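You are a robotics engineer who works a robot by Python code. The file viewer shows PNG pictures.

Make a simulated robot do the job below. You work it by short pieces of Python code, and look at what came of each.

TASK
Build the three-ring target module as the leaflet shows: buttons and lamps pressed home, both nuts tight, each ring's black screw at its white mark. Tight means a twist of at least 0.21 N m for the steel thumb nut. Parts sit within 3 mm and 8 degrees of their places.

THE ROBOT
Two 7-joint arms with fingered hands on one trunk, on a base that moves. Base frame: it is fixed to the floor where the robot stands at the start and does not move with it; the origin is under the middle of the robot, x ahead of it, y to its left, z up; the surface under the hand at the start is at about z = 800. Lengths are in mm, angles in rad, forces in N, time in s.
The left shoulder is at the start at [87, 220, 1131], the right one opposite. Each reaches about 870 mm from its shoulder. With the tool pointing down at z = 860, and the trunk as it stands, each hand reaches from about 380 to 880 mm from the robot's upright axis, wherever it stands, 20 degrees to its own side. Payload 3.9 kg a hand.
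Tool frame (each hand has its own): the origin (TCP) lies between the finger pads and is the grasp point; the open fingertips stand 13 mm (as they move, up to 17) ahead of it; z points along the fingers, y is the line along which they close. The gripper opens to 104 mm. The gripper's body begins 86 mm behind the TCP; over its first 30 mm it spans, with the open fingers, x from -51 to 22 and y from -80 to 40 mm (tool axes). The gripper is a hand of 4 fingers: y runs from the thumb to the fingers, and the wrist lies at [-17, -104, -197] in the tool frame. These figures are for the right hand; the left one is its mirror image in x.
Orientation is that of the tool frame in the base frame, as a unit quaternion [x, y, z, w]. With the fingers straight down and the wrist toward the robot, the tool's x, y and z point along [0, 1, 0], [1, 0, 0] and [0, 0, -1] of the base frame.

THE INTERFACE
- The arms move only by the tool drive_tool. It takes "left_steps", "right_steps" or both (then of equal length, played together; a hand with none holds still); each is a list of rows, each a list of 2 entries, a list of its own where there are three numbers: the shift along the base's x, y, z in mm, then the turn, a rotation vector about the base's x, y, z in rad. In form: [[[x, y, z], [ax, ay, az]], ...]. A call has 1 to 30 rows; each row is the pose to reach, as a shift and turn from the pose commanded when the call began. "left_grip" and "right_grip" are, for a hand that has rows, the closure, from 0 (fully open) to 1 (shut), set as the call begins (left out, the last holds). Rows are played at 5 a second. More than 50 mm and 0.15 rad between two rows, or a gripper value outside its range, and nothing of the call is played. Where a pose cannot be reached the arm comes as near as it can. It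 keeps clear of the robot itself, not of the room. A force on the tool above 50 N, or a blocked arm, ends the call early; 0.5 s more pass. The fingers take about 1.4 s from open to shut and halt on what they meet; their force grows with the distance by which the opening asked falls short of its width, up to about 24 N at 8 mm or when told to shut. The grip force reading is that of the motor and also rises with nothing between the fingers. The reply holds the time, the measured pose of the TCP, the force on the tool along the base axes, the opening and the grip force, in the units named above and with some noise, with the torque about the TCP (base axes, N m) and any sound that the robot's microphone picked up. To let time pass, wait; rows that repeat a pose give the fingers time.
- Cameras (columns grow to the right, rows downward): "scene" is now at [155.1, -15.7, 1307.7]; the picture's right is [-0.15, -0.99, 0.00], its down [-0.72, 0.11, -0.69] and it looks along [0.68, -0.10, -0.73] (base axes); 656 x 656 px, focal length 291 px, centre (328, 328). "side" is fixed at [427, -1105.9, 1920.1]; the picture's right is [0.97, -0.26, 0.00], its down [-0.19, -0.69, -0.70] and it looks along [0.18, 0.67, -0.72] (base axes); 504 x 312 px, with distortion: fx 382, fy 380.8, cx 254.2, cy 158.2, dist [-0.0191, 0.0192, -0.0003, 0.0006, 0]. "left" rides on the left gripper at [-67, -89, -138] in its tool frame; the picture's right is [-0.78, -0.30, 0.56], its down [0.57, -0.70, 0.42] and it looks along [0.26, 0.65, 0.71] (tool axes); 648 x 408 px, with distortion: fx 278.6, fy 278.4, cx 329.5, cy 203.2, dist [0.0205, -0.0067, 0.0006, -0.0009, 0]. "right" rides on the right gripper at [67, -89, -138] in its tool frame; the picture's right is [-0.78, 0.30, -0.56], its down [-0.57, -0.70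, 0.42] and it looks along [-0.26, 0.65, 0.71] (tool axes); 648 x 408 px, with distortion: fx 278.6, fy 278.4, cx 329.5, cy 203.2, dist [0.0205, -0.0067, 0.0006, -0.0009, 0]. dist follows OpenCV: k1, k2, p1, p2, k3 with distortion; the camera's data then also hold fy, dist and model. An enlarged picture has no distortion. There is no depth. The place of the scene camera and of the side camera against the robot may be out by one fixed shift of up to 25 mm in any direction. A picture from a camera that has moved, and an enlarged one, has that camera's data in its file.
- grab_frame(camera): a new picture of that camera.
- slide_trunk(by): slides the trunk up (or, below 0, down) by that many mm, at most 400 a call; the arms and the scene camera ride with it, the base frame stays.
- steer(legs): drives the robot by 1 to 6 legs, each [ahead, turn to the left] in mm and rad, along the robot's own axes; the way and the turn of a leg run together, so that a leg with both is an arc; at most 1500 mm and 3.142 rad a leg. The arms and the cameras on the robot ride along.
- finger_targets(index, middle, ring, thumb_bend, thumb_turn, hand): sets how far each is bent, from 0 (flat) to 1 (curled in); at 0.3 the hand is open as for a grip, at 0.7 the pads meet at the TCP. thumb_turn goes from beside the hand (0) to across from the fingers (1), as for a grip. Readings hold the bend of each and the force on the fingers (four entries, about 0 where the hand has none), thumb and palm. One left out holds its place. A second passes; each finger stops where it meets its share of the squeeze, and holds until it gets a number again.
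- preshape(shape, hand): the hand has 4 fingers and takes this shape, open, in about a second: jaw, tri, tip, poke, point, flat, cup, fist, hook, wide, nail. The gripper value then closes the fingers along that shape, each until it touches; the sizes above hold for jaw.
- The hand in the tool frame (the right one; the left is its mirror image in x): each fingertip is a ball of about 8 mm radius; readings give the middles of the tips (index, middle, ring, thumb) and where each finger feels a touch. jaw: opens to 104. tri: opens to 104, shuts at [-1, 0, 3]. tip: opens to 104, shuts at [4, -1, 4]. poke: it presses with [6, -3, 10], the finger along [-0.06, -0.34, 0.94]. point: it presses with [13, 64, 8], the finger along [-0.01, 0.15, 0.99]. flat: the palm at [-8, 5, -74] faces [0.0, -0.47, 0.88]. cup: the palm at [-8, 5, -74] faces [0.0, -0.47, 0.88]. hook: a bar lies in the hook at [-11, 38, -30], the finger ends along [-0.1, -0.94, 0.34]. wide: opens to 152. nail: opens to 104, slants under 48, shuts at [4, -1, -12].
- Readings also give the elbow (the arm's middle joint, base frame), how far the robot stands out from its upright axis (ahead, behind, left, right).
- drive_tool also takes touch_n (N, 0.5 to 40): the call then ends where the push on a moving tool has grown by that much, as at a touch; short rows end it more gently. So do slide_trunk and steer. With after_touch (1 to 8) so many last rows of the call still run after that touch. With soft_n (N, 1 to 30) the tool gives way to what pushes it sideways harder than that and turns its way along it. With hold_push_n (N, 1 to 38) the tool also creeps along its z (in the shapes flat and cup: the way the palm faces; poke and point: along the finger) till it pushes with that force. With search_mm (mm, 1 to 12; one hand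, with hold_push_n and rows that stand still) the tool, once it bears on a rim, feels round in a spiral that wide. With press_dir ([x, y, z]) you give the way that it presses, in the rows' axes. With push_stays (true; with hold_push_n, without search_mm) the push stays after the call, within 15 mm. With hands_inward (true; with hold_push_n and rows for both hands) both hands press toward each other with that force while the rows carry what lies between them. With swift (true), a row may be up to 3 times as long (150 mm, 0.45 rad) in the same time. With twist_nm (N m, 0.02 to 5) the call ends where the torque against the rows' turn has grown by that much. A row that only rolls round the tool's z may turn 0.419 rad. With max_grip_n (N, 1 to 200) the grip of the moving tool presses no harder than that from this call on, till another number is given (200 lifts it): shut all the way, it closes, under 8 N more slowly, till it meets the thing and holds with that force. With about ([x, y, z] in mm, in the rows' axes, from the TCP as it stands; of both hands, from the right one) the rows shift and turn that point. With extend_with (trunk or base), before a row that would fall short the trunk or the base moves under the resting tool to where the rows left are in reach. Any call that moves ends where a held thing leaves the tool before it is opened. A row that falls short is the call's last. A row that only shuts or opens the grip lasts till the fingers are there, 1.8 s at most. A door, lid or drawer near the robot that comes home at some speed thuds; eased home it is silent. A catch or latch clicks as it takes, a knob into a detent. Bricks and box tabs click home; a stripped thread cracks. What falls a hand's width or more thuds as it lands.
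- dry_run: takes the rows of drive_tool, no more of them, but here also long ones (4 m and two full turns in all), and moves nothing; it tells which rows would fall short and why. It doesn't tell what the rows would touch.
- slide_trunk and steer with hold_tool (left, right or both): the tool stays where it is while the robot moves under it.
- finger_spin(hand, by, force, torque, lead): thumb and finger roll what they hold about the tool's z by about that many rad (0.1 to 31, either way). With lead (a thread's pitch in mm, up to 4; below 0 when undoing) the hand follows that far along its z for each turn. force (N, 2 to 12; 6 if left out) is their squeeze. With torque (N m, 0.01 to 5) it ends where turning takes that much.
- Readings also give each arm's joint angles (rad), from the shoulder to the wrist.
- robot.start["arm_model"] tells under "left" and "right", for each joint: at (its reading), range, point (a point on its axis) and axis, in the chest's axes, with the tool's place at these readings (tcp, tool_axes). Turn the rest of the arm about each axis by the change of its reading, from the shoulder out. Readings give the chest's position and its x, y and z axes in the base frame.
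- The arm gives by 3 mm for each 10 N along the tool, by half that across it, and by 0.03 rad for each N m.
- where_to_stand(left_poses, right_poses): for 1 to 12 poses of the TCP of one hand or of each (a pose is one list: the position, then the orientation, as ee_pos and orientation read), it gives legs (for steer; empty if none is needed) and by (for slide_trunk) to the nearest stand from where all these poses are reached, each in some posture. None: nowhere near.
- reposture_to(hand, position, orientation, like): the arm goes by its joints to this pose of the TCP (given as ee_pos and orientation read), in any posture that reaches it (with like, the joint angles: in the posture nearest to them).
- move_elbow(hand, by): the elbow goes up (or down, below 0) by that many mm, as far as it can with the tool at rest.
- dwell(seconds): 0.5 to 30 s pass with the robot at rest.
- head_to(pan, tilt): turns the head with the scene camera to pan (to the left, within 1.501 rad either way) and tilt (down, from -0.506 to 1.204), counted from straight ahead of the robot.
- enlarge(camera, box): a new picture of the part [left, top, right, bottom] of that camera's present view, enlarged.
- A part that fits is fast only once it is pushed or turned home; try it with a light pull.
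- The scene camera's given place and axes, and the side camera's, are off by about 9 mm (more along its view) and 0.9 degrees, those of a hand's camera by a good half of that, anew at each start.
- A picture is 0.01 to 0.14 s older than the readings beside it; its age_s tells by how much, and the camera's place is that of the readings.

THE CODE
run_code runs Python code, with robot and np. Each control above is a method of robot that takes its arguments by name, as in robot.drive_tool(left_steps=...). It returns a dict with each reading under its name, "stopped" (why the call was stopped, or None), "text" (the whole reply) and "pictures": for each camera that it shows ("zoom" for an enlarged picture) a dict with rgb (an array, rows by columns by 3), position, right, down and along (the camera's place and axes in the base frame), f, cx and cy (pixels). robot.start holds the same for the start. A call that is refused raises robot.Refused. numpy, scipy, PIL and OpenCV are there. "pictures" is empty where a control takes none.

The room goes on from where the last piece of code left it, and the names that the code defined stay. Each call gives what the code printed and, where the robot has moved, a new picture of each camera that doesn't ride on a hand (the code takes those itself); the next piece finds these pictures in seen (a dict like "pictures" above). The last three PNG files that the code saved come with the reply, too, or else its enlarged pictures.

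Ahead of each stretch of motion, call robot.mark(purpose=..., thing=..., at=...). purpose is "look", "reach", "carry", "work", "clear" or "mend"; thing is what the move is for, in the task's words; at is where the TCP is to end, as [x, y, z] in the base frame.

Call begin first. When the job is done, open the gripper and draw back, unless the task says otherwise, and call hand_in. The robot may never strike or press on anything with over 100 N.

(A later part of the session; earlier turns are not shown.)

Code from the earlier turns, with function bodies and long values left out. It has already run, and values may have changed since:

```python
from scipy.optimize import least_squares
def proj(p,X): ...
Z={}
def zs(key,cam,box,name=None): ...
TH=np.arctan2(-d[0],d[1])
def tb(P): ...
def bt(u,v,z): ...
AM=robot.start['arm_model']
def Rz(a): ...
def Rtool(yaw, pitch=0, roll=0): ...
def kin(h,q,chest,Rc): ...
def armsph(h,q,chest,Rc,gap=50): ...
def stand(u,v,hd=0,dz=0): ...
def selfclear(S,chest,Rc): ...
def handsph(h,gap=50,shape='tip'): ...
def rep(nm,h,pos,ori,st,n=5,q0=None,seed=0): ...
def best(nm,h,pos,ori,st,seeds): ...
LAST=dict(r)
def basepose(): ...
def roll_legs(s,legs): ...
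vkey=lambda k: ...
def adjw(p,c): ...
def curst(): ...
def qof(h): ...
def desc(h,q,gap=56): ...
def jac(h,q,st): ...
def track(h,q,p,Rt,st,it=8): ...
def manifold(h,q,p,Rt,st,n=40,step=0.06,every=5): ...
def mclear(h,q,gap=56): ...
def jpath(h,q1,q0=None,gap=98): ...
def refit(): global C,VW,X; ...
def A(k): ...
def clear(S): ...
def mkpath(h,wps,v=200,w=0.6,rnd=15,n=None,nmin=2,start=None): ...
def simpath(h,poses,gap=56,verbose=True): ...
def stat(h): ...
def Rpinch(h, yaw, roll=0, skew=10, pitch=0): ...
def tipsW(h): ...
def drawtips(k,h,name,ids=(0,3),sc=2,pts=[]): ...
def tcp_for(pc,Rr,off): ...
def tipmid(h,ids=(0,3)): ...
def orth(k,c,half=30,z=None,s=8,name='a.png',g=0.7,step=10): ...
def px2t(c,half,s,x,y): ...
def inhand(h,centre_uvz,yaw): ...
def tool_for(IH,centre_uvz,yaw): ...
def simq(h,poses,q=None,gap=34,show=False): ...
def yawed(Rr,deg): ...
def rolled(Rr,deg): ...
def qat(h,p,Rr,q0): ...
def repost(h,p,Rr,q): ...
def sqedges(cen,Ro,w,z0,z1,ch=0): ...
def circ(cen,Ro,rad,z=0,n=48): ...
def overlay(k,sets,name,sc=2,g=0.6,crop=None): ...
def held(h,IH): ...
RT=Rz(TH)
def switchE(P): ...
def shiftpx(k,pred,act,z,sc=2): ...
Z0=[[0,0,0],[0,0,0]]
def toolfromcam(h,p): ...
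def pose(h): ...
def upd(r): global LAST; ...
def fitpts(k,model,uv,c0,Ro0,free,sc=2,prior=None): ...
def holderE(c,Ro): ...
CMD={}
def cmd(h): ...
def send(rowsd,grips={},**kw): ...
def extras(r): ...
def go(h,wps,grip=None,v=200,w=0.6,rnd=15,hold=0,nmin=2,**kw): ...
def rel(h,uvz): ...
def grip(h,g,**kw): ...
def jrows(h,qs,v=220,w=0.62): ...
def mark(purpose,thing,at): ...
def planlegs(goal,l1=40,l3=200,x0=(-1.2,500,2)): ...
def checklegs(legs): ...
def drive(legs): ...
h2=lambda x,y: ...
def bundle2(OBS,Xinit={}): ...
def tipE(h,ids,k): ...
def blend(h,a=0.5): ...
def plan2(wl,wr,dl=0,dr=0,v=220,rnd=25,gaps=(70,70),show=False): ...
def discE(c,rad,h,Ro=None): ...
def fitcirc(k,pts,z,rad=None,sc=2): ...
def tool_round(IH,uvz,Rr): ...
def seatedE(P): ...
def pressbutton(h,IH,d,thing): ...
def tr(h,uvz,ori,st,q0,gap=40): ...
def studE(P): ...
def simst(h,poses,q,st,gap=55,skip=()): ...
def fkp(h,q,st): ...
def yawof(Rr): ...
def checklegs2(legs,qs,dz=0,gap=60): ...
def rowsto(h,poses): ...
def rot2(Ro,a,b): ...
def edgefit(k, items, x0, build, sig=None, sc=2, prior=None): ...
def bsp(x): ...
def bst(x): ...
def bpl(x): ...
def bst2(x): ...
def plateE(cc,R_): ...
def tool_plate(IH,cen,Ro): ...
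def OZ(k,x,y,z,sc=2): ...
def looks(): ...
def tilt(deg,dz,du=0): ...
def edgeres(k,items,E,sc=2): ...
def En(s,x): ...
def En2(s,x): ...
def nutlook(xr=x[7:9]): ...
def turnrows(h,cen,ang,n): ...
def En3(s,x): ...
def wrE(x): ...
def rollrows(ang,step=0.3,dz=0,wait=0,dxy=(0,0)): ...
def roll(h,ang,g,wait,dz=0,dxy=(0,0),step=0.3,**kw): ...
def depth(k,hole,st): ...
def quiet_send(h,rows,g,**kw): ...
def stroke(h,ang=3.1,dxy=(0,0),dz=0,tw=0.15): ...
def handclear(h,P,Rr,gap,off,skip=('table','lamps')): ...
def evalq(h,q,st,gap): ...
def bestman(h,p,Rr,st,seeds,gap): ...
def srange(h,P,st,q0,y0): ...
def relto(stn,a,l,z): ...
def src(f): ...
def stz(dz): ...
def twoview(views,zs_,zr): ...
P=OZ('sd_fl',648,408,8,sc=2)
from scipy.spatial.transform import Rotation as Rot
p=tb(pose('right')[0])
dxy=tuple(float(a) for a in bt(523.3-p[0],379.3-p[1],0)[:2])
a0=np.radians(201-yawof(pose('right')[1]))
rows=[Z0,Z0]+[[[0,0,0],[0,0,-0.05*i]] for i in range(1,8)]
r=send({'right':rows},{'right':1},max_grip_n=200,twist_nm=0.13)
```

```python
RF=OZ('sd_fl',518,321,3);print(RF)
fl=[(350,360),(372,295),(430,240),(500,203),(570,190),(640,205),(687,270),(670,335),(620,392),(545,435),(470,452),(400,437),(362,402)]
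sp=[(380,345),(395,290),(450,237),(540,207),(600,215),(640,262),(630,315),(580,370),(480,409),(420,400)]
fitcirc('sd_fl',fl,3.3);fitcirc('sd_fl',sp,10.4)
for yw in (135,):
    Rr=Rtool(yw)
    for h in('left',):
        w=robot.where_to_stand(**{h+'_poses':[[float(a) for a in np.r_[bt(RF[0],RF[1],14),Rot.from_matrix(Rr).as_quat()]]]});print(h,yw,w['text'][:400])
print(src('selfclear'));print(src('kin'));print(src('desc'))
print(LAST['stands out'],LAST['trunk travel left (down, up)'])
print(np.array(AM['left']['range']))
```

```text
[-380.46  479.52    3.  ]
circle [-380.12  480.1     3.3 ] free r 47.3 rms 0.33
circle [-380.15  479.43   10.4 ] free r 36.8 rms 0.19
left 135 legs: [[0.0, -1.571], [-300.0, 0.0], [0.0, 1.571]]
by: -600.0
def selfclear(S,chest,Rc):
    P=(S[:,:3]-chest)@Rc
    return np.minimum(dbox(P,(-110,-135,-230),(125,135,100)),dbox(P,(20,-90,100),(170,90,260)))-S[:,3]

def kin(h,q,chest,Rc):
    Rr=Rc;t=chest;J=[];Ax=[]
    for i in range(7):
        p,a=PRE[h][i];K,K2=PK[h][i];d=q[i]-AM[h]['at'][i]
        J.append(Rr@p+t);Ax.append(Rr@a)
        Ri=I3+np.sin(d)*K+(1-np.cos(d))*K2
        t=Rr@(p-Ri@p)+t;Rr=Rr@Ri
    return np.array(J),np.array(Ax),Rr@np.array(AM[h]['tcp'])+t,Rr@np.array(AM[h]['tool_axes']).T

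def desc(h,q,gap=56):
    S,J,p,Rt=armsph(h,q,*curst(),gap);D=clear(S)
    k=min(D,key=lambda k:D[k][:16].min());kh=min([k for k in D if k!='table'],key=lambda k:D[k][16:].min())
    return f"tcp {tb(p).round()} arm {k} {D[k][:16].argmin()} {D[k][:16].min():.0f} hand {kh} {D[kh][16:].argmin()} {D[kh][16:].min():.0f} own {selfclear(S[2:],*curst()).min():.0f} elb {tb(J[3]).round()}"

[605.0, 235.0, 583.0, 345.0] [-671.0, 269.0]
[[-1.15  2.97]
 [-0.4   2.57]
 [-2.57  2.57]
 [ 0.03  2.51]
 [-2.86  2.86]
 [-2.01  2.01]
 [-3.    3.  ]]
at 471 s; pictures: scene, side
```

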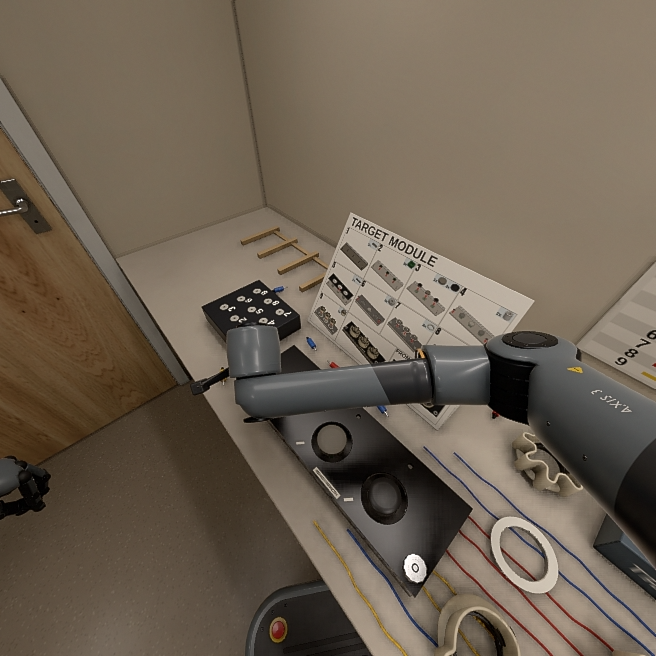

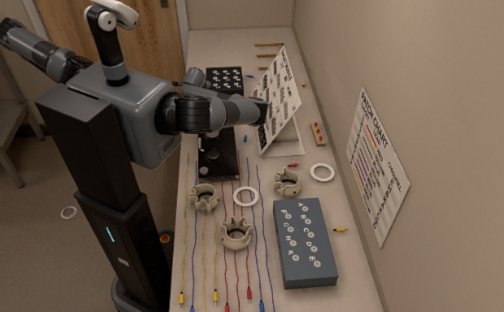

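```python
RF=np.array([-380.,480.,3.])
def colclear(path):
    m=-1e9
    for u,v,hd in path:
        h=np.radians(hd)
        for a,l in((-235,95),(-235,-95),(-70,-95)): m=max(m,u+a*np.cos(h)-l*np.sin(h))
    return 415-m
def standfor(P,a,l,hd):
    h=np.radians(hd);return np.array([P[0]-a*np.cos(h)+l*np.sin(h),P[1]-a*np.sin(h)-l*np.cos(h),hd])
F=standfor(RF,520,120,130);print(F)
s0=basepose();print(s0)
for l1,a1 in((-150,0.3),(-190,0.3),(-190,0.45),(-220,0.3)):
    f=lambda x: roll_legs(s0,[[l1,a1],[150,x[0]],[x[1],x[2]]])[-1]-F
    x=least_squares(f,(0.7,300,0.1)).x;lg=[[l1,a1],[150,float(x[0])],[float(x[1]),float(x[2])]];pth=roll_legs(s0,lg)
    print(np.round(lg,2).tolist(),colclear(pth),pth[[49,99]].round())
stF=stand(*F,-504)
def Rtray(yaw,tilt=0):
    return Rtool(yaw,0,0)@Rot.from_rotvec([0,np.radians(180+tilt),0]).as_matrix()
for yr in(-30,-15,0):
    q,e=track('left',qof('left'),bt(RF[0],RF[1],15),Rtool(130+yr),stF,40);print('pick',yr,q,e)
    for qq in manifold('left',q,bt(RF[0],RF[1],15),Rtool(130+yr),stF,n=20,step=0.12,every=5):
        J=kin('left',qq,*stF)[0];print('    ',qq,(J[3]-stF[0])@stF[1])
```

```text
[ 46.17 158.79 130.  ]
[ 292.91 -123.4    56.34]
[[-150.0, 0.3], [150.0, 0.72], [322.38, 0.26]] 11.007409655378638 [[ 230. -259.   74.]
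 [ 219. -112.  115.]]
[[-190.0, 0.3], [150.0, 0.58], [350.23, 0.4]] 43.49583253475032 [[ 213. -295.   74.]
 [ 212. -147.  107.]]
[[-190.0, 0.45], [150.0, 0.43], [355.04, 0.4]] 41.28632881261416 [[ 226. -300.   82.]
 [ 214. -151.  107.]]
[[-220.0, 0.3], [150.0, 0.49], [372.82, 0.5]] 66.38172938419626 [[ 200. -322.   74.]
 [ 206. -174.  102.]]
pick -30 [ 1.37  0.29 -2.53  1.31  2.86  0.46 -0.48] 10.590517465537534
     [ 1.39  0.26 -2.57  1.31  2.86  0.47 -0.41] [368.67 213.21 -66.48]
pick -15 [ 1.32  0.37 -2.34  1.3   2.86  0.54 -0.83] 107.35634244064626
     [ 1.4   0.21 -2.55  1.3   2.86  0.55 -0.53] [368.37 199.59 -65.46]
pick 0 [ 0.05  0.15 -0.24  1.33  2.86  0.71 -2.83] 69.0126052276602
     [-0.   -0.   -0.07  1.33  2.86  0.68 -3.  ] [  98.31  220.89 -289.2 ]
at 471 s; pictures: none, as the robot has not moved
```

```python
rng=np.random.default_rng(0)
lo_,hi_=np.array(AM['left']['range']).T
def sols(h,p,Rr,st,n=60):
    o=[];l,hh=np.array(AM[h]['range']).T
    for i in range(n):
        q0=l+(hh-l)*rng.uniform(0.15,0.85,7);q,e=track(h,q0,p,Rr,st,40)
        if e<0.5:
            J=kin(h,q,*st)[0];S=armsph(h,q,*st,70)[0]
            o.append((round(float(np.minimum(q-l,hh-q).min()),2),round(selfclear(S[2:],*st).min()),q,((J[3]-st[0])@st[1]).round()))
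    return sorted([x for x in o if x[1]>20],key=lambda x:-x[0])
for yr in(-30,0):
    print('pick',yr)
    for x in sols('left',bt(RF[0],RF[1],15),Rtool(130+yr),stF)[:8]: print('   ',*x)
for yr in(-40,-10):
    print('tray',yr)
    for x in sols('left',relto(F,500,120,619-170),Rtray(130+yr),stF)[:8]: print('   ',*x)
```

```text
pick -30
    0.77 180 [ 0.78  0.71 -1.79  1.22 -0.31 -0.27  1.82] [ 274.  365. -160.]
    0.75 181 [ 0.8   0.71 -1.82  1.21 -0.34 -0.26  1.87] [ 278.  364. -158.]
    0.67 182 [ 0.85  0.7  -1.9   1.2  -0.43 -0.25  2.04] [ 288.  360. -149.]
    0.44 40 [ 0.05  0.04 -0.31  1.3   0.25 -0.71 -0.32] [ 113.  225. -288.]
    0.38 27 [ 0.04 -0.02 -0.24  1.3   0.23 -0.73 -0.4 ] [ 111.  210. -287.]
    0.37 81 [ 0.11  0.21 -0.21  1.13 -2.49  0.63  2.49] [ 131.  277. -279.]
    0.36 181 [ 1.05  0.62 -2.2   1.14 -0.73 -0.26  2.64] [ 324.  332. -117.]
    0.27 183 [ 0.9   0.69 -1.67  1.17 -2.59  0.25 -2.16] [ 304.  350. -135.]
pick 0
    0.99 162 [ 0.62  0.64 -1.58  1.32 -0.08 -0.75  1.81] [ 246.  354. -197.]
    0.98 162 [ 0.62  0.64 -1.59  1.32 -0.07 -0.75  1.81] [ 247.  354. -196.]
    0.97 143 [ 0.41  0.56 -1.27  1.3  -0.14 -0.75  1.53] [ 201.  345. -231.]
    0.97 163 [ 0.63  0.64 -1.6   1.32 -0.07 -0.74  1.83] [ 249.  354. -194.]
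    0.96 141 [ 0.4   0.56 -1.25  1.3  -0.14 -0.75  1.52] [ 198.  344. -233.]
    0.84 116 [ 0.25  0.44 -1.    1.28 -0.21 -0.74  1.27] [ 161.  320. -259.]
    0.69 86 [ 0.12  0.28 -0.75  1.26 -0.28 -0.72  1.03] [ 130.  283. -278.]
    0.57 174 [ 0.9   0.62 -1.99  1.33 -0.01 -0.72  2.17] [ 301.  339. -149.]
tray -40
    0.59 183 [ 0.47  0.77 -1.08  1.39 -2.24 -1.42 -0.01] [ 214.  394. -190.]
    0.53 188 [ 0.55  0.8  -1.2   1.38 -2.14 -1.47 -0.05] [ 229.  396. -176.]
    0.5 175 [ 0.37  0.72 -0.92  1.4  -2.37 -1.34  0.05] [ 193.  389. -207.]
    0.33 197 [ 0.82  0.82 -1.6   1.36 -1.86 -1.67 -0.14] [ 278.  388. -133.]
    0.31 28 [-0.08 -0.02 -0.3   1.46 -0.31  1.17 -2.69] [  74.  210. -290.]
    0.26 182 [ 0.53  0.82 -1.35  1.72  1.03  1.45  2.74] [ 219.  403. -178.]
    0.14 167 [ 0.31  0.72 -1.08  1.69  0.81  1.29  2.86] [ 173.  388. -218.]
    0.02 194 [ 1.18  0.7  -2.16  1.35 -1.44 -1.98 -0.16] [337. 342. -77.]
tray -10
    0.64 125 [ 0.18  0.51 -0.92  1.7   0.89  1.27  2.36] [ 142.  341. -256.]
    0.6 145 [ 0.34  0.64 -1.11  1.73  1.09  1.41  2.26] [ 183.  367. -228.]
    0.6 140 [ 0.25  0.54 -0.8   1.4  -2.26 -1.33 -0.46] [ 167.  348. -245.]
    0.59 152 [ 0.34  0.6  -0.94  1.38 -2.13 -1.42 -0.52] [ 189.  360. -229.]
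    0.58 116 [ 0.12  0.44 -0.84  1.68  0.79  1.21  2.42] [ 125.  325. -267.]
    0.53 134 [ 0.21  0.51 -0.74  1.4  -2.33 -1.3  -0.43] [ 157.  342. -251.]
    0.5 154 [ 0.45  0.69 -1.24  1.74  1.19  1.51  2.22] [ 208.  376. -209.]
    0.49 130 [ 0.19  0.48 -0.7   1.41 -2.37 -1.28 -0.41] [ 151.  338. -255.]
at 471 s; pictures: none, as the robot has not moved
```

```python
def Rflip(yaw,th): return Rtool(yaw,0,0)@Rot.from_rotvec([0,np.radians(th),0]).as_matrix()
def simany(h,poses,q,st,gap=70,show=0):
    l,hh=np.array(AM[h]['range']).T;em=0;mm=9;om=1e9;dq=0
    for i,(p_,R_) in enumerate(poses):
        q1,e=track(h,q,p_,R_,st,6);dq=max(dq,np.abs(q1-q).max());q=q1;em=max(em,e);mm=min(mm,np.minimum(q-l,hh-q).min())
        S,J,_,_=armsph(h,q,*st,gap);om=min(om,selfclear(S[2:],*st).min())
        if show and i%show==0: print('  ',q,round(e,1),((J[3]-st[0])@st[1]).round(),'minz',round((S[:,2]-S[:,3]).min()),'maxu',round((tb(S[:,:3])[:,0]+S[:,3]).max()))
    return dict(q=q,emax=round(float(em),1),marg=round(float(mm),2),own=round(om),dq=round(float(dq),2))
q0=np.array([0.62,0.64,-1.58,1.32,-0.08,-0.75,1.81])
for yr0,yr1 in((0,-20),(-15,-25),(0,0)):
    P0=bt(RF[0],RF[1],15);q,e=track('left',q0,P0,Rtool(130+yr0),stF,30)
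    wps=[(P0+[0,0,50],Rtool(130+yr0)),(relto(F,520,120,230),Rflip(130+(yr0+yr1)/2,-90)),(relto(F,500,120,450),Rflip(130+yr1,-179.9))]
    rows,ps=mkpath('left',wps,v=230,w=0.68,rnd=15,start=(P0,Rtool(130+yr0)))
    print(yr0,yr1,len(rows),simany('left',ps,q,stF,show=3))
```

```text
[ 0.64  0.68 -1.58  1.4  -0.05 -0.78  1.79] 0.0 [ 248.  364. -188.] minz 41 maxu -213
   [ 0.61  0.9  -1.48  1.62 -0.01 -0.55  1.83] 0.0 [ 231.  415. -154.] minz 101 maxu -224
   [ 0.48  0.99 -1.3   1.59 -0.01 -0.09  1.92] 0.0 [ 197.  439. -151.] minz 133 maxu -222
   [ 0.4   0.97 -1.19  1.47  0.11  0.35  1.95] 0.0 [ 182.  439. -162.] minz 152 maxu -217
   [ 0.4   0.89 -1.19  1.29  0.25  0.76  2.02] 0.0 [ 187.  422. -180.] minz 147 maxu -213
   [ 0.4   0.8  -1.18  1.2   0.37  1.06  2.17] 0.0 [ 191.  403. -196.] minz 129 maxu -209
   [ 0.37  0.74 -1.15  1.25  0.5   1.22  2.32] 0.0 [ 187.  391. -209.] minz 130 maxu -204
   [ 0.31  0.69 -1.08  1.4   0.64  1.28  2.44] 0.0 [ 174.  380. -223.] minz 152 maxu -197
   [ 0.24  0.62 -1.    1.62  0.8   1.27  2.51] 0.0 [ 157.  367. -238.] minz 185 maxu -188
0 -20 27 {'q': array([ 0.21,  0.59, -0.97,  1.71,  0.87,  1.25,  2.52]), 'emax': 0.0, 'marg': 0.48, 'own': 138, 'dq': 0.16}
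   [ 0.69  0.73 -1.65  1.38 -0.09 -0.56  1.68] 0.0 [ 256.  375. -171.] minz 40 maxu -218
   [ 0.72  0.93 -1.59  1.56  0.03 -0.32  1.7 ] 0.0 [ 248.  417. -133.] minz 101 maxu -229
   [ 0.69  1.01 -1.54  1.5   0.17  0.14  1.76] 0.0 [ 237.  433. -122.] minz 134 maxu -231
   [ 0.7   0.98 -1.57  1.34  0.31  0.59  1.86] 0.0 [ 240.  428. -126.] minz 153 maxu -231
   [ 0.68  0.87 -1.58  1.14  0.43  0.99  2.  ] 0.0 [ 246.  407. -148.] minz 148 maxu -226
   [ 0.65  0.79 -1.56  1.05  0.55  1.27  2.17] 0.0 [ 246.  390. -168.] minz 128 maxu -220
   [ 0.6   0.76 -1.49  1.15  0.68  1.41  2.32] 0.0 [ 238.  386. -179.] minz 128 maxu -217
   [ 0.54  0.76 -1.4   1.36  0.84  1.45  2.43] 0.0 [ 225.  389. -186.] minz 151 maxu -214
   [ 0.48  0.77 -1.3   1.63  1.02  1.44  2.48] 0.0 [ 211.  392. -194.] minz 184 maxu -211
-15 -25 27 {'q': array([ 0.45,  0.76, -1.26,  1.75,  1.1 ,  1.43,  2.48]), 'emax': 0.0, 'marg': 0.52, 'own': 164, 'dq': 0.15}
   [ 0.64  0.68 -1.58  1.4  -0.05 -0.78  1.79] 0.0 [ 248.  364. -188.] minz 40 maxu -213
   [ 0.59  0.89 -1.46  1.62 -0.06 -0.58  1.87] 0.0 [ 227.  415. -158.] minz 100 maxu -223
   [ 0.37  0.96 -1.19  1.59 -0.19 -0.14  2.04] 0.0 [ 177.  437. -168.] minz 134 maxu -215
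   [ 0.19  0.88 -0.94  1.5  -0.12  0.26  2.04] 0.0 [ 139.  428. -195.] minz 153 maxu -201
   [ 0.14  0.78 -0.86  1.38  0.03  0.6   2.06] 0.0 [ 131.  409. -216.] minz 143 maxu -193
   [ 0.13  0.68 -0.82  1.31  0.18  0.87  2.14] 0.0 [ 129.  387. -233.] minz 128 maxu -186
   [ 0.11  0.58 -0.79  1.33  0.31  1.05  2.23] 0.0 [ 123.  362. -250.] minz 131 maxu -177
   [ 0.07  0.45 -0.74  1.42  0.44  1.14  2.32] 0.0 [ 114.  331. -267.] minz 151 maxu -164
   [ 0.03  0.3  -0.7   1.56  0.57  1.16  2.36] 0.0 [ 102.  290. -281.] minz 183 maxu -149
0 0 27 {'q': array([ 0.02,  0.23, -0.69,  1.63,  0.62,  1.16,  2.37]), 'emax': 0.0, 'marg': 0.63, 'own': 76, 'dq': 0.15}
at 471 s; pictures: none, as the robot has not moved
```

```python
CMD.clear()
S0=basepose()
p0,R0c=cmd('right')
PRt=relto(S0,505,-165,985)
wr_rows,wr_ps=mkpath('right',[(p0+[0,0,55],R0c),(PRt,Rtool(S0[2]+35))],v=220,rnd=20,start=(p0,R0c))
print(tb(PRt),simq('right',wr_ps,gap=60))
mark('clear','second thumb nut',PRt)
rows=[Z0,Z0,Z0]+wr_rows
print(robot.dry_run(right_steps=rows)['text'][:100])
r=send({'right':rows,'left':[Z0]*len(rows)},{'right':0.45,'left':0.13})
```

```text
[710.16 205.45 985.  ] {'q': array([ 0.87,  1.51, -1.07,  2.36,  1.05, -0.8 ,  0.65]), 'emax': np.float64(0.0), 'clear': 34, 'own': 163, 'dq': np.float64(0.15)}
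every row is in reach
right fingertips at the last pose, as now bent (base frame): [[727.0, 111.0, 9
right t 476.7 stopped None tcp [705.54 204.1  984.05] yaw 90.9 F [0.4, 0.4, -0.2] T [0.0, -0.04, 0.0] gap 56.9 gf 0.0 [0.0, 0.1, 0.1, 0.0, 0.0, 0.0]
  q [ 0.85  1.5  -1.06  2.37  1.02 -0.8   0.67] rm leaf 15 140 hand leaf 15 99 own 204 elb [ 810. -236. 1238.]
  off cmd [-4.62 -1.36 -0.95] [-0.13 -0.02 -0.39]
left t 476.7 stopped None tcp [128.06 434.57 812.  ] yaw 16.5 F [-0.1, 0.4, -0.2] T [0.0, -0.02, 0.0] gap 91.2 gf 0.1 [0.0, 0.1, 0.1, 0.0, 0.0, 0.1]
  q [ 0.99  1.87 -2.1   1.9   0.38  0.36  0.72] rm table 15 356 hand top 12 312 own 263 elb [ -70.  240. 1293.]
  off cmd [ 0.33 -0.19 -0.03] [-0.01  0.01 -0.01]
   stops so far : 1
at 477 s; pictures: scene, side
```

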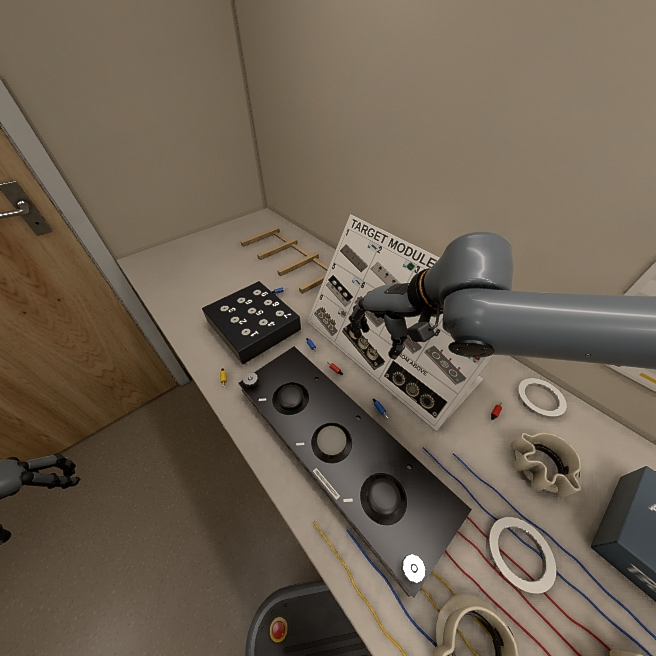

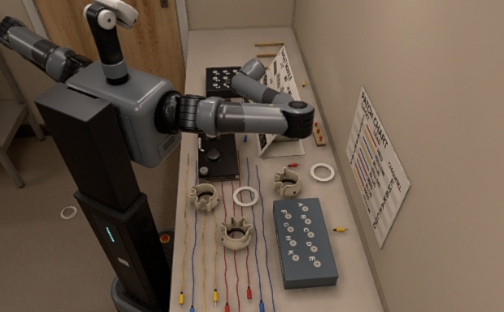

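```python
F=standfor(RF,520,100,135);s0=basepose()
for l1,a1 in((-230,0.25),(-250,0.3)):
    f=lambda x: roll_legs(s0,[[l1,a1],[170,x[0]],[x[1],x[2]]])[-1]-F
    x=least_squares(f,(0.7,300,0.1)).x;lg=[[l1,a1],[170,float(x[0])],[float(x[1]),float(x[2])]];pth=roll_legs(s0,lg)
    print(np.round(lg,2).tolist(),colclear(pth),pth[[49,99,149]].round(),checklegs2(lg,{h:qof(h) for h in('left','right')},0,70))
for dz in(-200,-400,-600):
    st=(bt(F[0],F[1],1219+dz),Rz(TH+np.radians(F[2])))
    print(dz,[evalq(h,qof(h),st,70)[:3] for h in('left','right')])
```

```text
[[-230.0, 0.25], [170.0, 0.4], [386.21, 0.72]] 62.77387909073468 [[ 191. -329.   71.]
 [ 214. -161.   94.]
 [  58.  183.  135.]] {'left': (234, 'table', 29, (290, -127, 57)), 'right': (104, 'leaf', 31, (290, -127, 57))}
[[-250.0, 0.3], [170.0, 0.3], [405.07, 0.78]] 65.69667995685421 [[ 187. -349.   74.]
 [ 211. -181.   90.]
 [  58.  183.  135.]] {'left': (235, 'table', 29, (290, -128, 57)), 'right': (104, 'leaf', 31, (290, -128, 57))}
-200 [(655, 'table', 0), (223, 'table', 3)]
-400 [(610, 'table', 0), (97, 'table', 3)]
-600 [(619, 'table', 0), (149, 'table', 3)]
at 477 s; pictures: none, as the robot has not moved
```

```python
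f=lambda x: roll_legs(s0,[[-250,0.18],[170,x[0]],[x[1],x[2]]])[-1]-F
x=least_squares(f,(0.7,300,0.1)).x;lg=[[-250,0.18],[170,float(x[0])],[float(x[1]),float(x[2])]];pth=roll_legs(s0,lg)
print(np.round(lg,2).tolist(),colclear(pth),pth[[49,99,149]].round())
mark('mend','white ring',bt(RF[0],RF[1],15))
r=drive([[d,a*0.98] for d,a in lg])
print(F)
for h in('left','right'): stat(h)
```

```text
[[-250.0, 0.18], [170.0, 0.41], [400.41, 0.78]] 68.13676232108804 [[ 174. -343.   67.]
 [ 208. -177.   90.]
 [  58.  183.  135.]]
None 482.4 [ 68.79 181.33 134.2 ] [94.1, 170.5, 1222.9]
   stops so far : 1
[ 58.41 183.02 135.  ]
left t 482.4 stopped None tcp [-514.24  139.38  813.08] yaw 94.1 F [-0.6, -0.1, -0.3] T [0.03, 0.0, 0.0] gap 91.2 gf 0.0 [0.1, 0.1, 0.1, 0.0, 0.1, 0.0]
  q [ 0.99  1.87 -2.1   1.89  0.37  0.36  0.73] ] arm table 0 745 hand r1 6 876 own 263 elb [-365.  -97. 1292.]
right t 482.4 stopped None tcp [-163.85  654.82  983.29] yaw 168.7 F [-0.3, -0.4, 0.3] T [-0.01, -0.02, 0.02] gap 56.9 gf 0.0 [0.0, 0.0, 0.0, 0.0, 0.0, 0.0]
  q [ 0.85  1.5  -1.06  2.37  1.02 -0.8   0.67] ] arm box 3 403 hand top 6 644 own 204 elb [ 287.  662. 1236.]
at 482 s; pictures: scene, side
```

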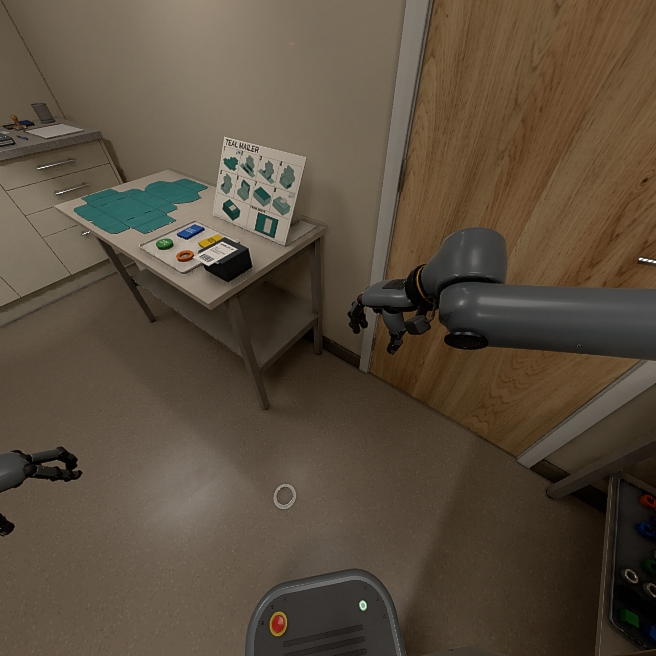

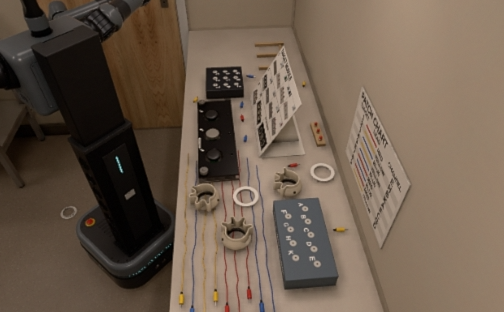

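```python
for by in(-400,-205):
    r=upd(robot.slide_trunk(by=by));CMD.clear();print(r['stopped'],r['chest position'],r['t'])
    if r['stopped']: break
for h in('left','right'): stat(h)
q=A('sd_fl')
r=robot.grab_frame(camera='scene');Z['sc_F']=r['pictures']['scene']
uv=proj(A('sc_F'),np.atleast_2d(bt(*RF)))[0];print(uv)
b=[int(uv[0]-30),int(uv[1]-30),int(uv[0]+30),int(uv[1]+30)]
zs('sc_F2','scene',b)
def wrU(u,v,z0=0):
    c_=bt(u,v,z0);return dict(o=circ(c_,RT,47,3.3,96),ob=circ(c_,RT,47,0,96),sb=circ(c_,RT,36.7,3.3,96),st=circ(c_,RT,36.7,10.4,96),it=circ(c_,RT,34,10.4,96),ib=circ(c_,RT,34,0.5,96))
overlay('sc_F2',[list(wrU(RF[0],RF[1]).values())],'a.png')
```

```text
None [94.3, 169.6, 823.2] 488.2
None [95.8, 170.3, 617.2] 491.4
left t 491.4 stopped None tcp [-513.74  139.7   207.73] yaw 94.2 F [-0.6, 0.0, 0.0] T [-0.05, 0.0, -0.02] gap 91.2 gf 0.1 [0.1, 0.1, 0.0, 0.1, 0.0, 0.0]
  q [ 0.98  1.87 -2.09  1.89  0.37  0.36  0.73] ] arm table 0 611 hand r1 6 933 own 263 elb [-363.  -97.  686.]
right t 491.4 stopped None tcp [-165.52  655.38  379.09] yaw 168.8 F [0.4, 0.0, -0.4] T [0.02, 0.0, 0.0] gap 56.9 gf 0.1 [0.0, 0.0, 0.1, 0.0, 0.0, 0.0]
  q [ 0.84  1.5  -1.06  2.37  1.02 -0.81  0.67] ] arm table 3 138 hand top 6 599 own 205 elb [289. 662. 630.]
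[261.85 436.99]
at 491 s; pictures: scene, side, a.png
```

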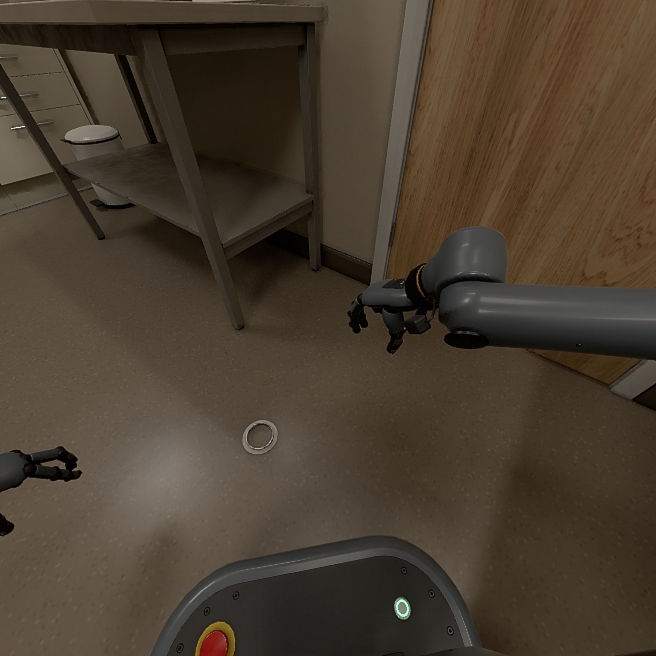

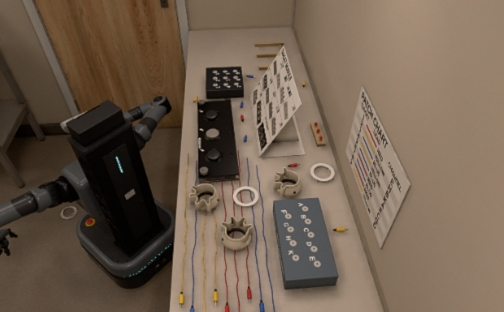

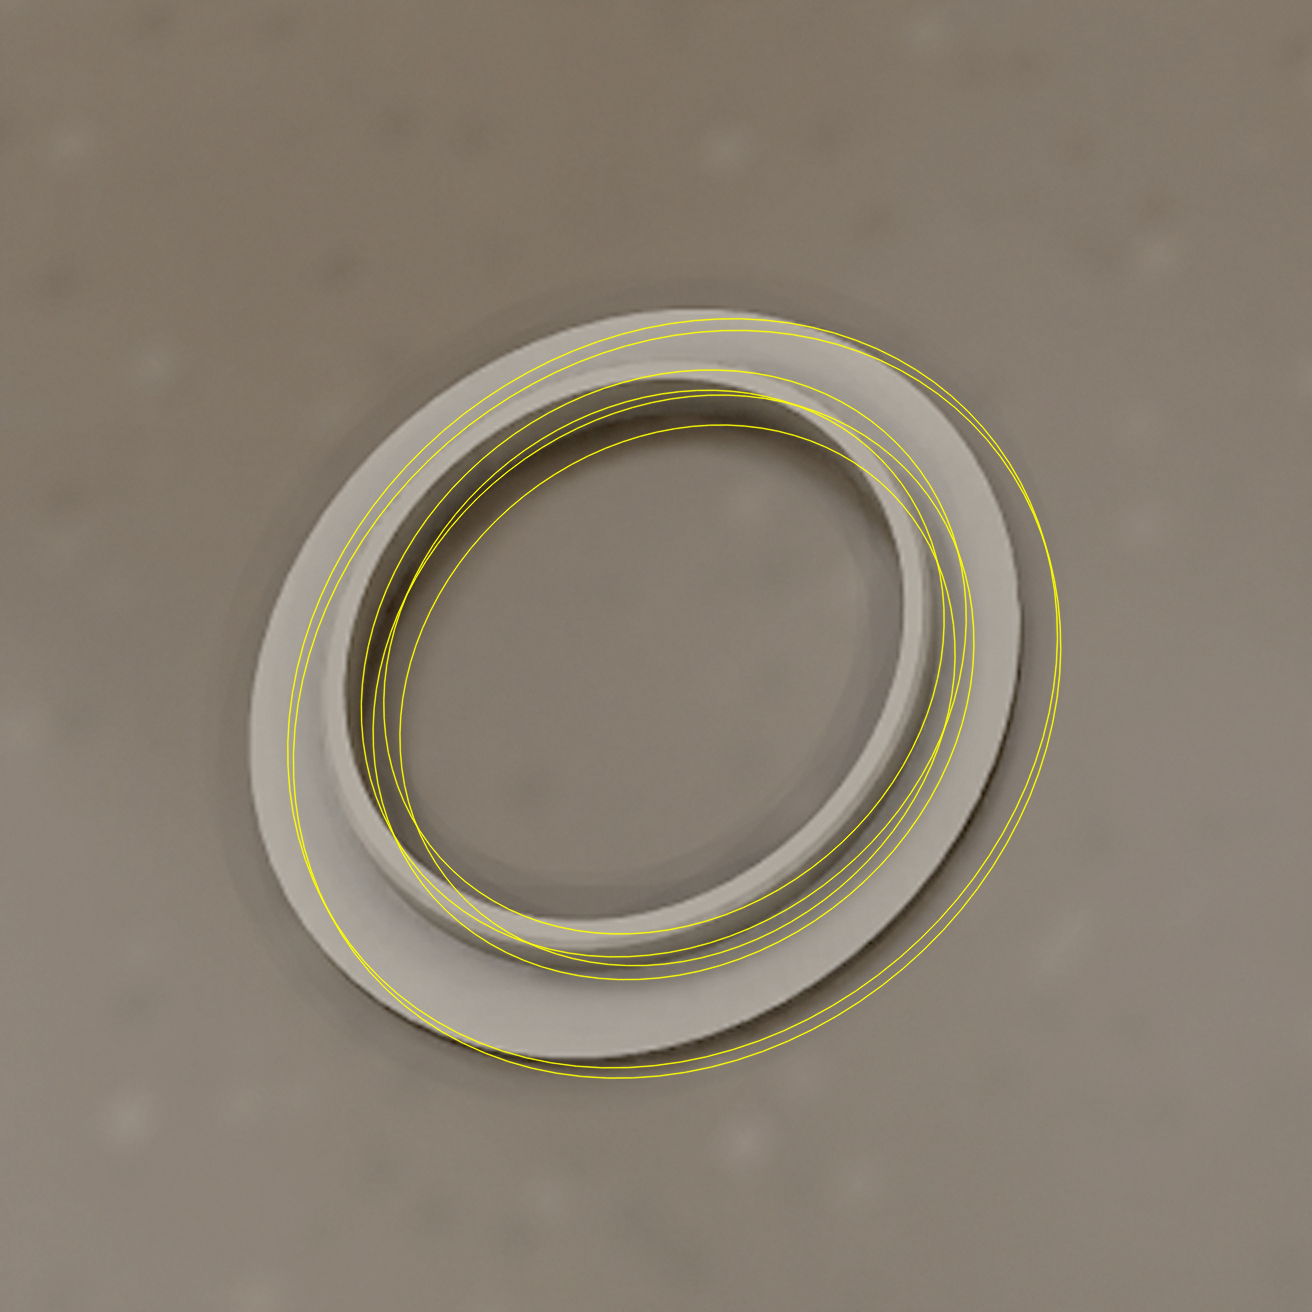

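```python
RF2=np.r_[RF[:2]+(OZ('sc_F2',636,683,3.3)-OZ('sc_F2',675,694,3.3))[:2],3];print(RF2)
Rf=Rtool(130,1.5)
Ph=bt(RF2[0],RF2[1],62)
qh,e=track('left',np.array([0.75,0.75,-1.7,1.4,-0.05,-0.75,1.8]),Ph,Rf,curst(),30);print(qh,e)
for f_ in np.linspace(0,1,9):
    q=qof('left')*(1-f_)+qh*f_;S,J,p,Rt=armsph('left',q,*curst(),90)
    print(tb(p).round(),np.degrees(np.arccos(-Rt[2,2])).round(),'minz',round((S[:,2]-S[:,3]).min()),((S[14,:3]-curst()[0])@curst()[1]).round())
rows,ps=jrows('left',[qof('left'),(qof('left')+qh)/2,qh],v=240)
print(len(rows),simany('left',ps,qof('left'),curst(),show=2))
print(robot.dry_run(left_steps=rows)['text'])
```

```text
[-384.91  478.22    3.  ]
[ 0.78  0.76 -1.69  1.51  0.07 -0.76  1.76] 1.1914623390130286e-13
[-513.  139.  208.] 1.0 minz 215 [ 311.  532. -211.]
[-514.  169.  176.] 4.0 minz 180 [ 345.  500. -235.]
[-510.  204.  146.] 8.0 minz 147 [ 374.  460. -259.]
[-503.  245.  120.] 10.0 minz 119 [ 398.  416. -282.]
[-490.  289.   98.] 10.0 minz 96 [ 417.  366. -304.]
[-471.  336.   80.] 10.0 minz 79 [ 430.  313. -322.]
[-447.  384.   68.] 8.0 minz 69 [ 437.  257. -336.]
[-418.  432.   62.] 5.0 minz 66 [ 439.  200. -346.]
[-385.  478.   62.] 2.0 minz 69 [ 437.  142. -351.]
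   [ 0.99  1.81 -2.09  1.88  0.36  0.31  0.77] 0.0 [114. 505.  60.] minz 202 maxu -189
   [ 0.96  1.58 -2.01  1.83  0.48  0.04  0.82] 0.0 [169. 499.  18.] minz 145 maxu -203
   [ 0.73  1.34 -1.67  1.76  0.48 -0.27  0.91] 0.0 [195. 484. -50.] minz 100 maxu -205
   [ 0.61  1.1  -1.49  1.66  0.32 -0.5   1.11] 0.0 [ 212.  453. -115.] minz 75 maxu -200
   [ 0.55  0.85 -1.38  1.56  0.14 -0.7   1.32] 0.0 [ 221.  408. -171.] minz 67 maxu -189
   [ 0.52  0.7  -1.34  1.5   0.04 -0.81  1.45] 0.0 [ 224.  375. -198.] minz 70 maxu -180
11 {'q': array([ 0.52,  0.7 , -1.34,  1.5 ,  0.04, -0.81,  1.45]), 'emax': 0.0, 'marg': 0.48, 'own': 171, 'dq': 0.18}
every row is in reach
left fingertips at the last pose, as now bent (base frame): [[-324.0, 578.0, 55.0], [-345.0, 570.0, 57.0], [-331.0, 510.0, 116.0], [-280.0, 484.0, 61.0]]
at 491 s; pictures: scene, side
```

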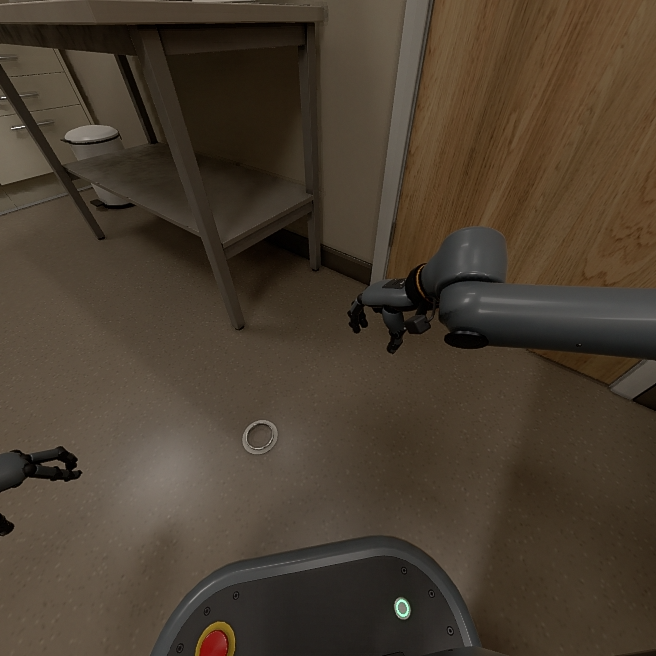

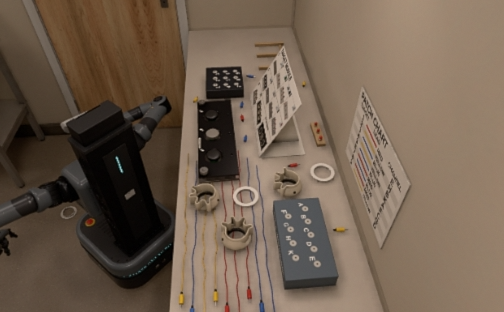

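```python
print(LAST['left_fingertips'])
Rf=Rtool(130,-1.3)
Ph=bt(RF2[0],RF2[1],55)
qh,e=track('left',np.array([0.75,0.75,-1.7,1.4,-0.05,-0.75,1.8]),Ph,Rf,curst(),30)
rows,ps=jrows('left',[qof('left'),(qof('left')+qh)/2,qh],v=240)
d=robot.dry_run(left_steps=rows);print(d['text'])
if 'every row' in d['text']:
    r=send({'left':rows})
    print(tb(tipsW('left')))
    zs('l_F1','left',[260,120,540,400])
    overlay('l_F1',[list(wrU(RF2[0],RF2[1]).values()),tipE('left',[0,1,3],'l_F1')],'a.png')
```

```text
[[-10.5, 49.5, 6.2], [11.1, 53.5, 4.6], [30.5, -6.8, -53.8], [0.3, -53.8, 2.4]]
every row is in reach
left fingertips at the last pose, as now bent (base frame): [[-324.0, 578.0, 50.0], [-345.0, 570.0, 52.0], [-330.0, 508.0, 109.0], [-280.0, 484.0, 51.0]]
left t 494.1 stopped None tcp [-388.78  478.8    56.41] yaw 130.1 F [0.5, 0.5, 0.3] T [0.01, -0.03, -0.01] gap 91.2 gf 0.0 [0.1, 0.0, 0.1, 0.1, 0.0, 0.0]
  q [ 0.52  0.7  -1.36  1.47 -0.05 -0.78  1.53] ] arm table 0 635 hand top 6 884 own 170 elb [-355.   82.  418.]
  off cmd [-3.87  0.58  1.41] [-0.35  0.2   0.13]
   stops so far : 1
[[-412.75  523.47   51.06]
 [-431.82  512.59   52.87]
 [-406.82  453.39  110.26]
 [-354.39  437.5    53.01]]
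at 494 s; pictures: scene, side, a.png
```

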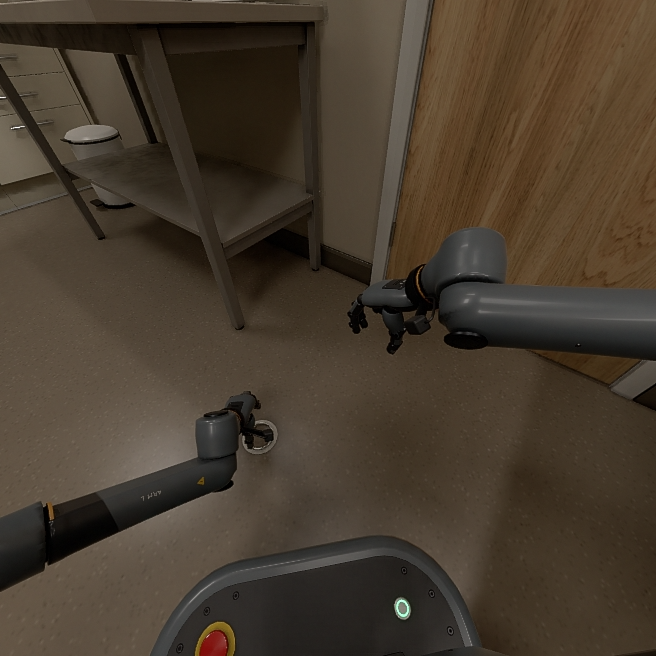

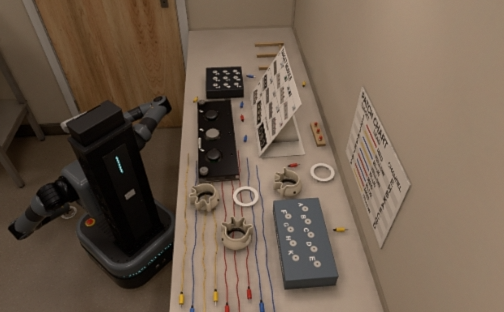

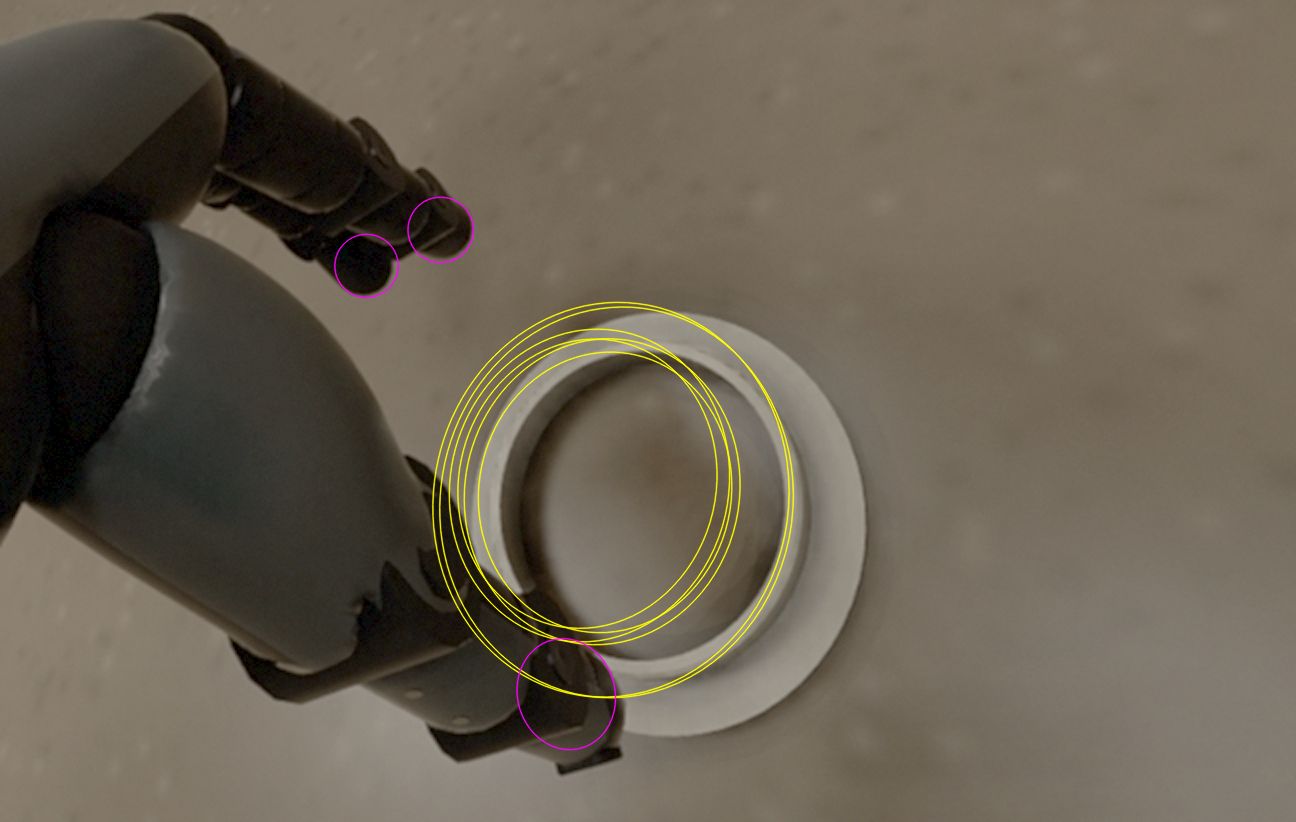

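```python
zs('l_F2','left',[310,215,490,385])
overlay('l_F2',[],'a.png',g=0.55)
zs('sc_F3','scene',b);overlay('sc_F3',[list(wrU(RF2[0],RF2[1]).values()),tipE('left',[0,1,3],'sc_F3')],'b.png')
```

```text
at 494 s; pictures: a.png, b.png
```

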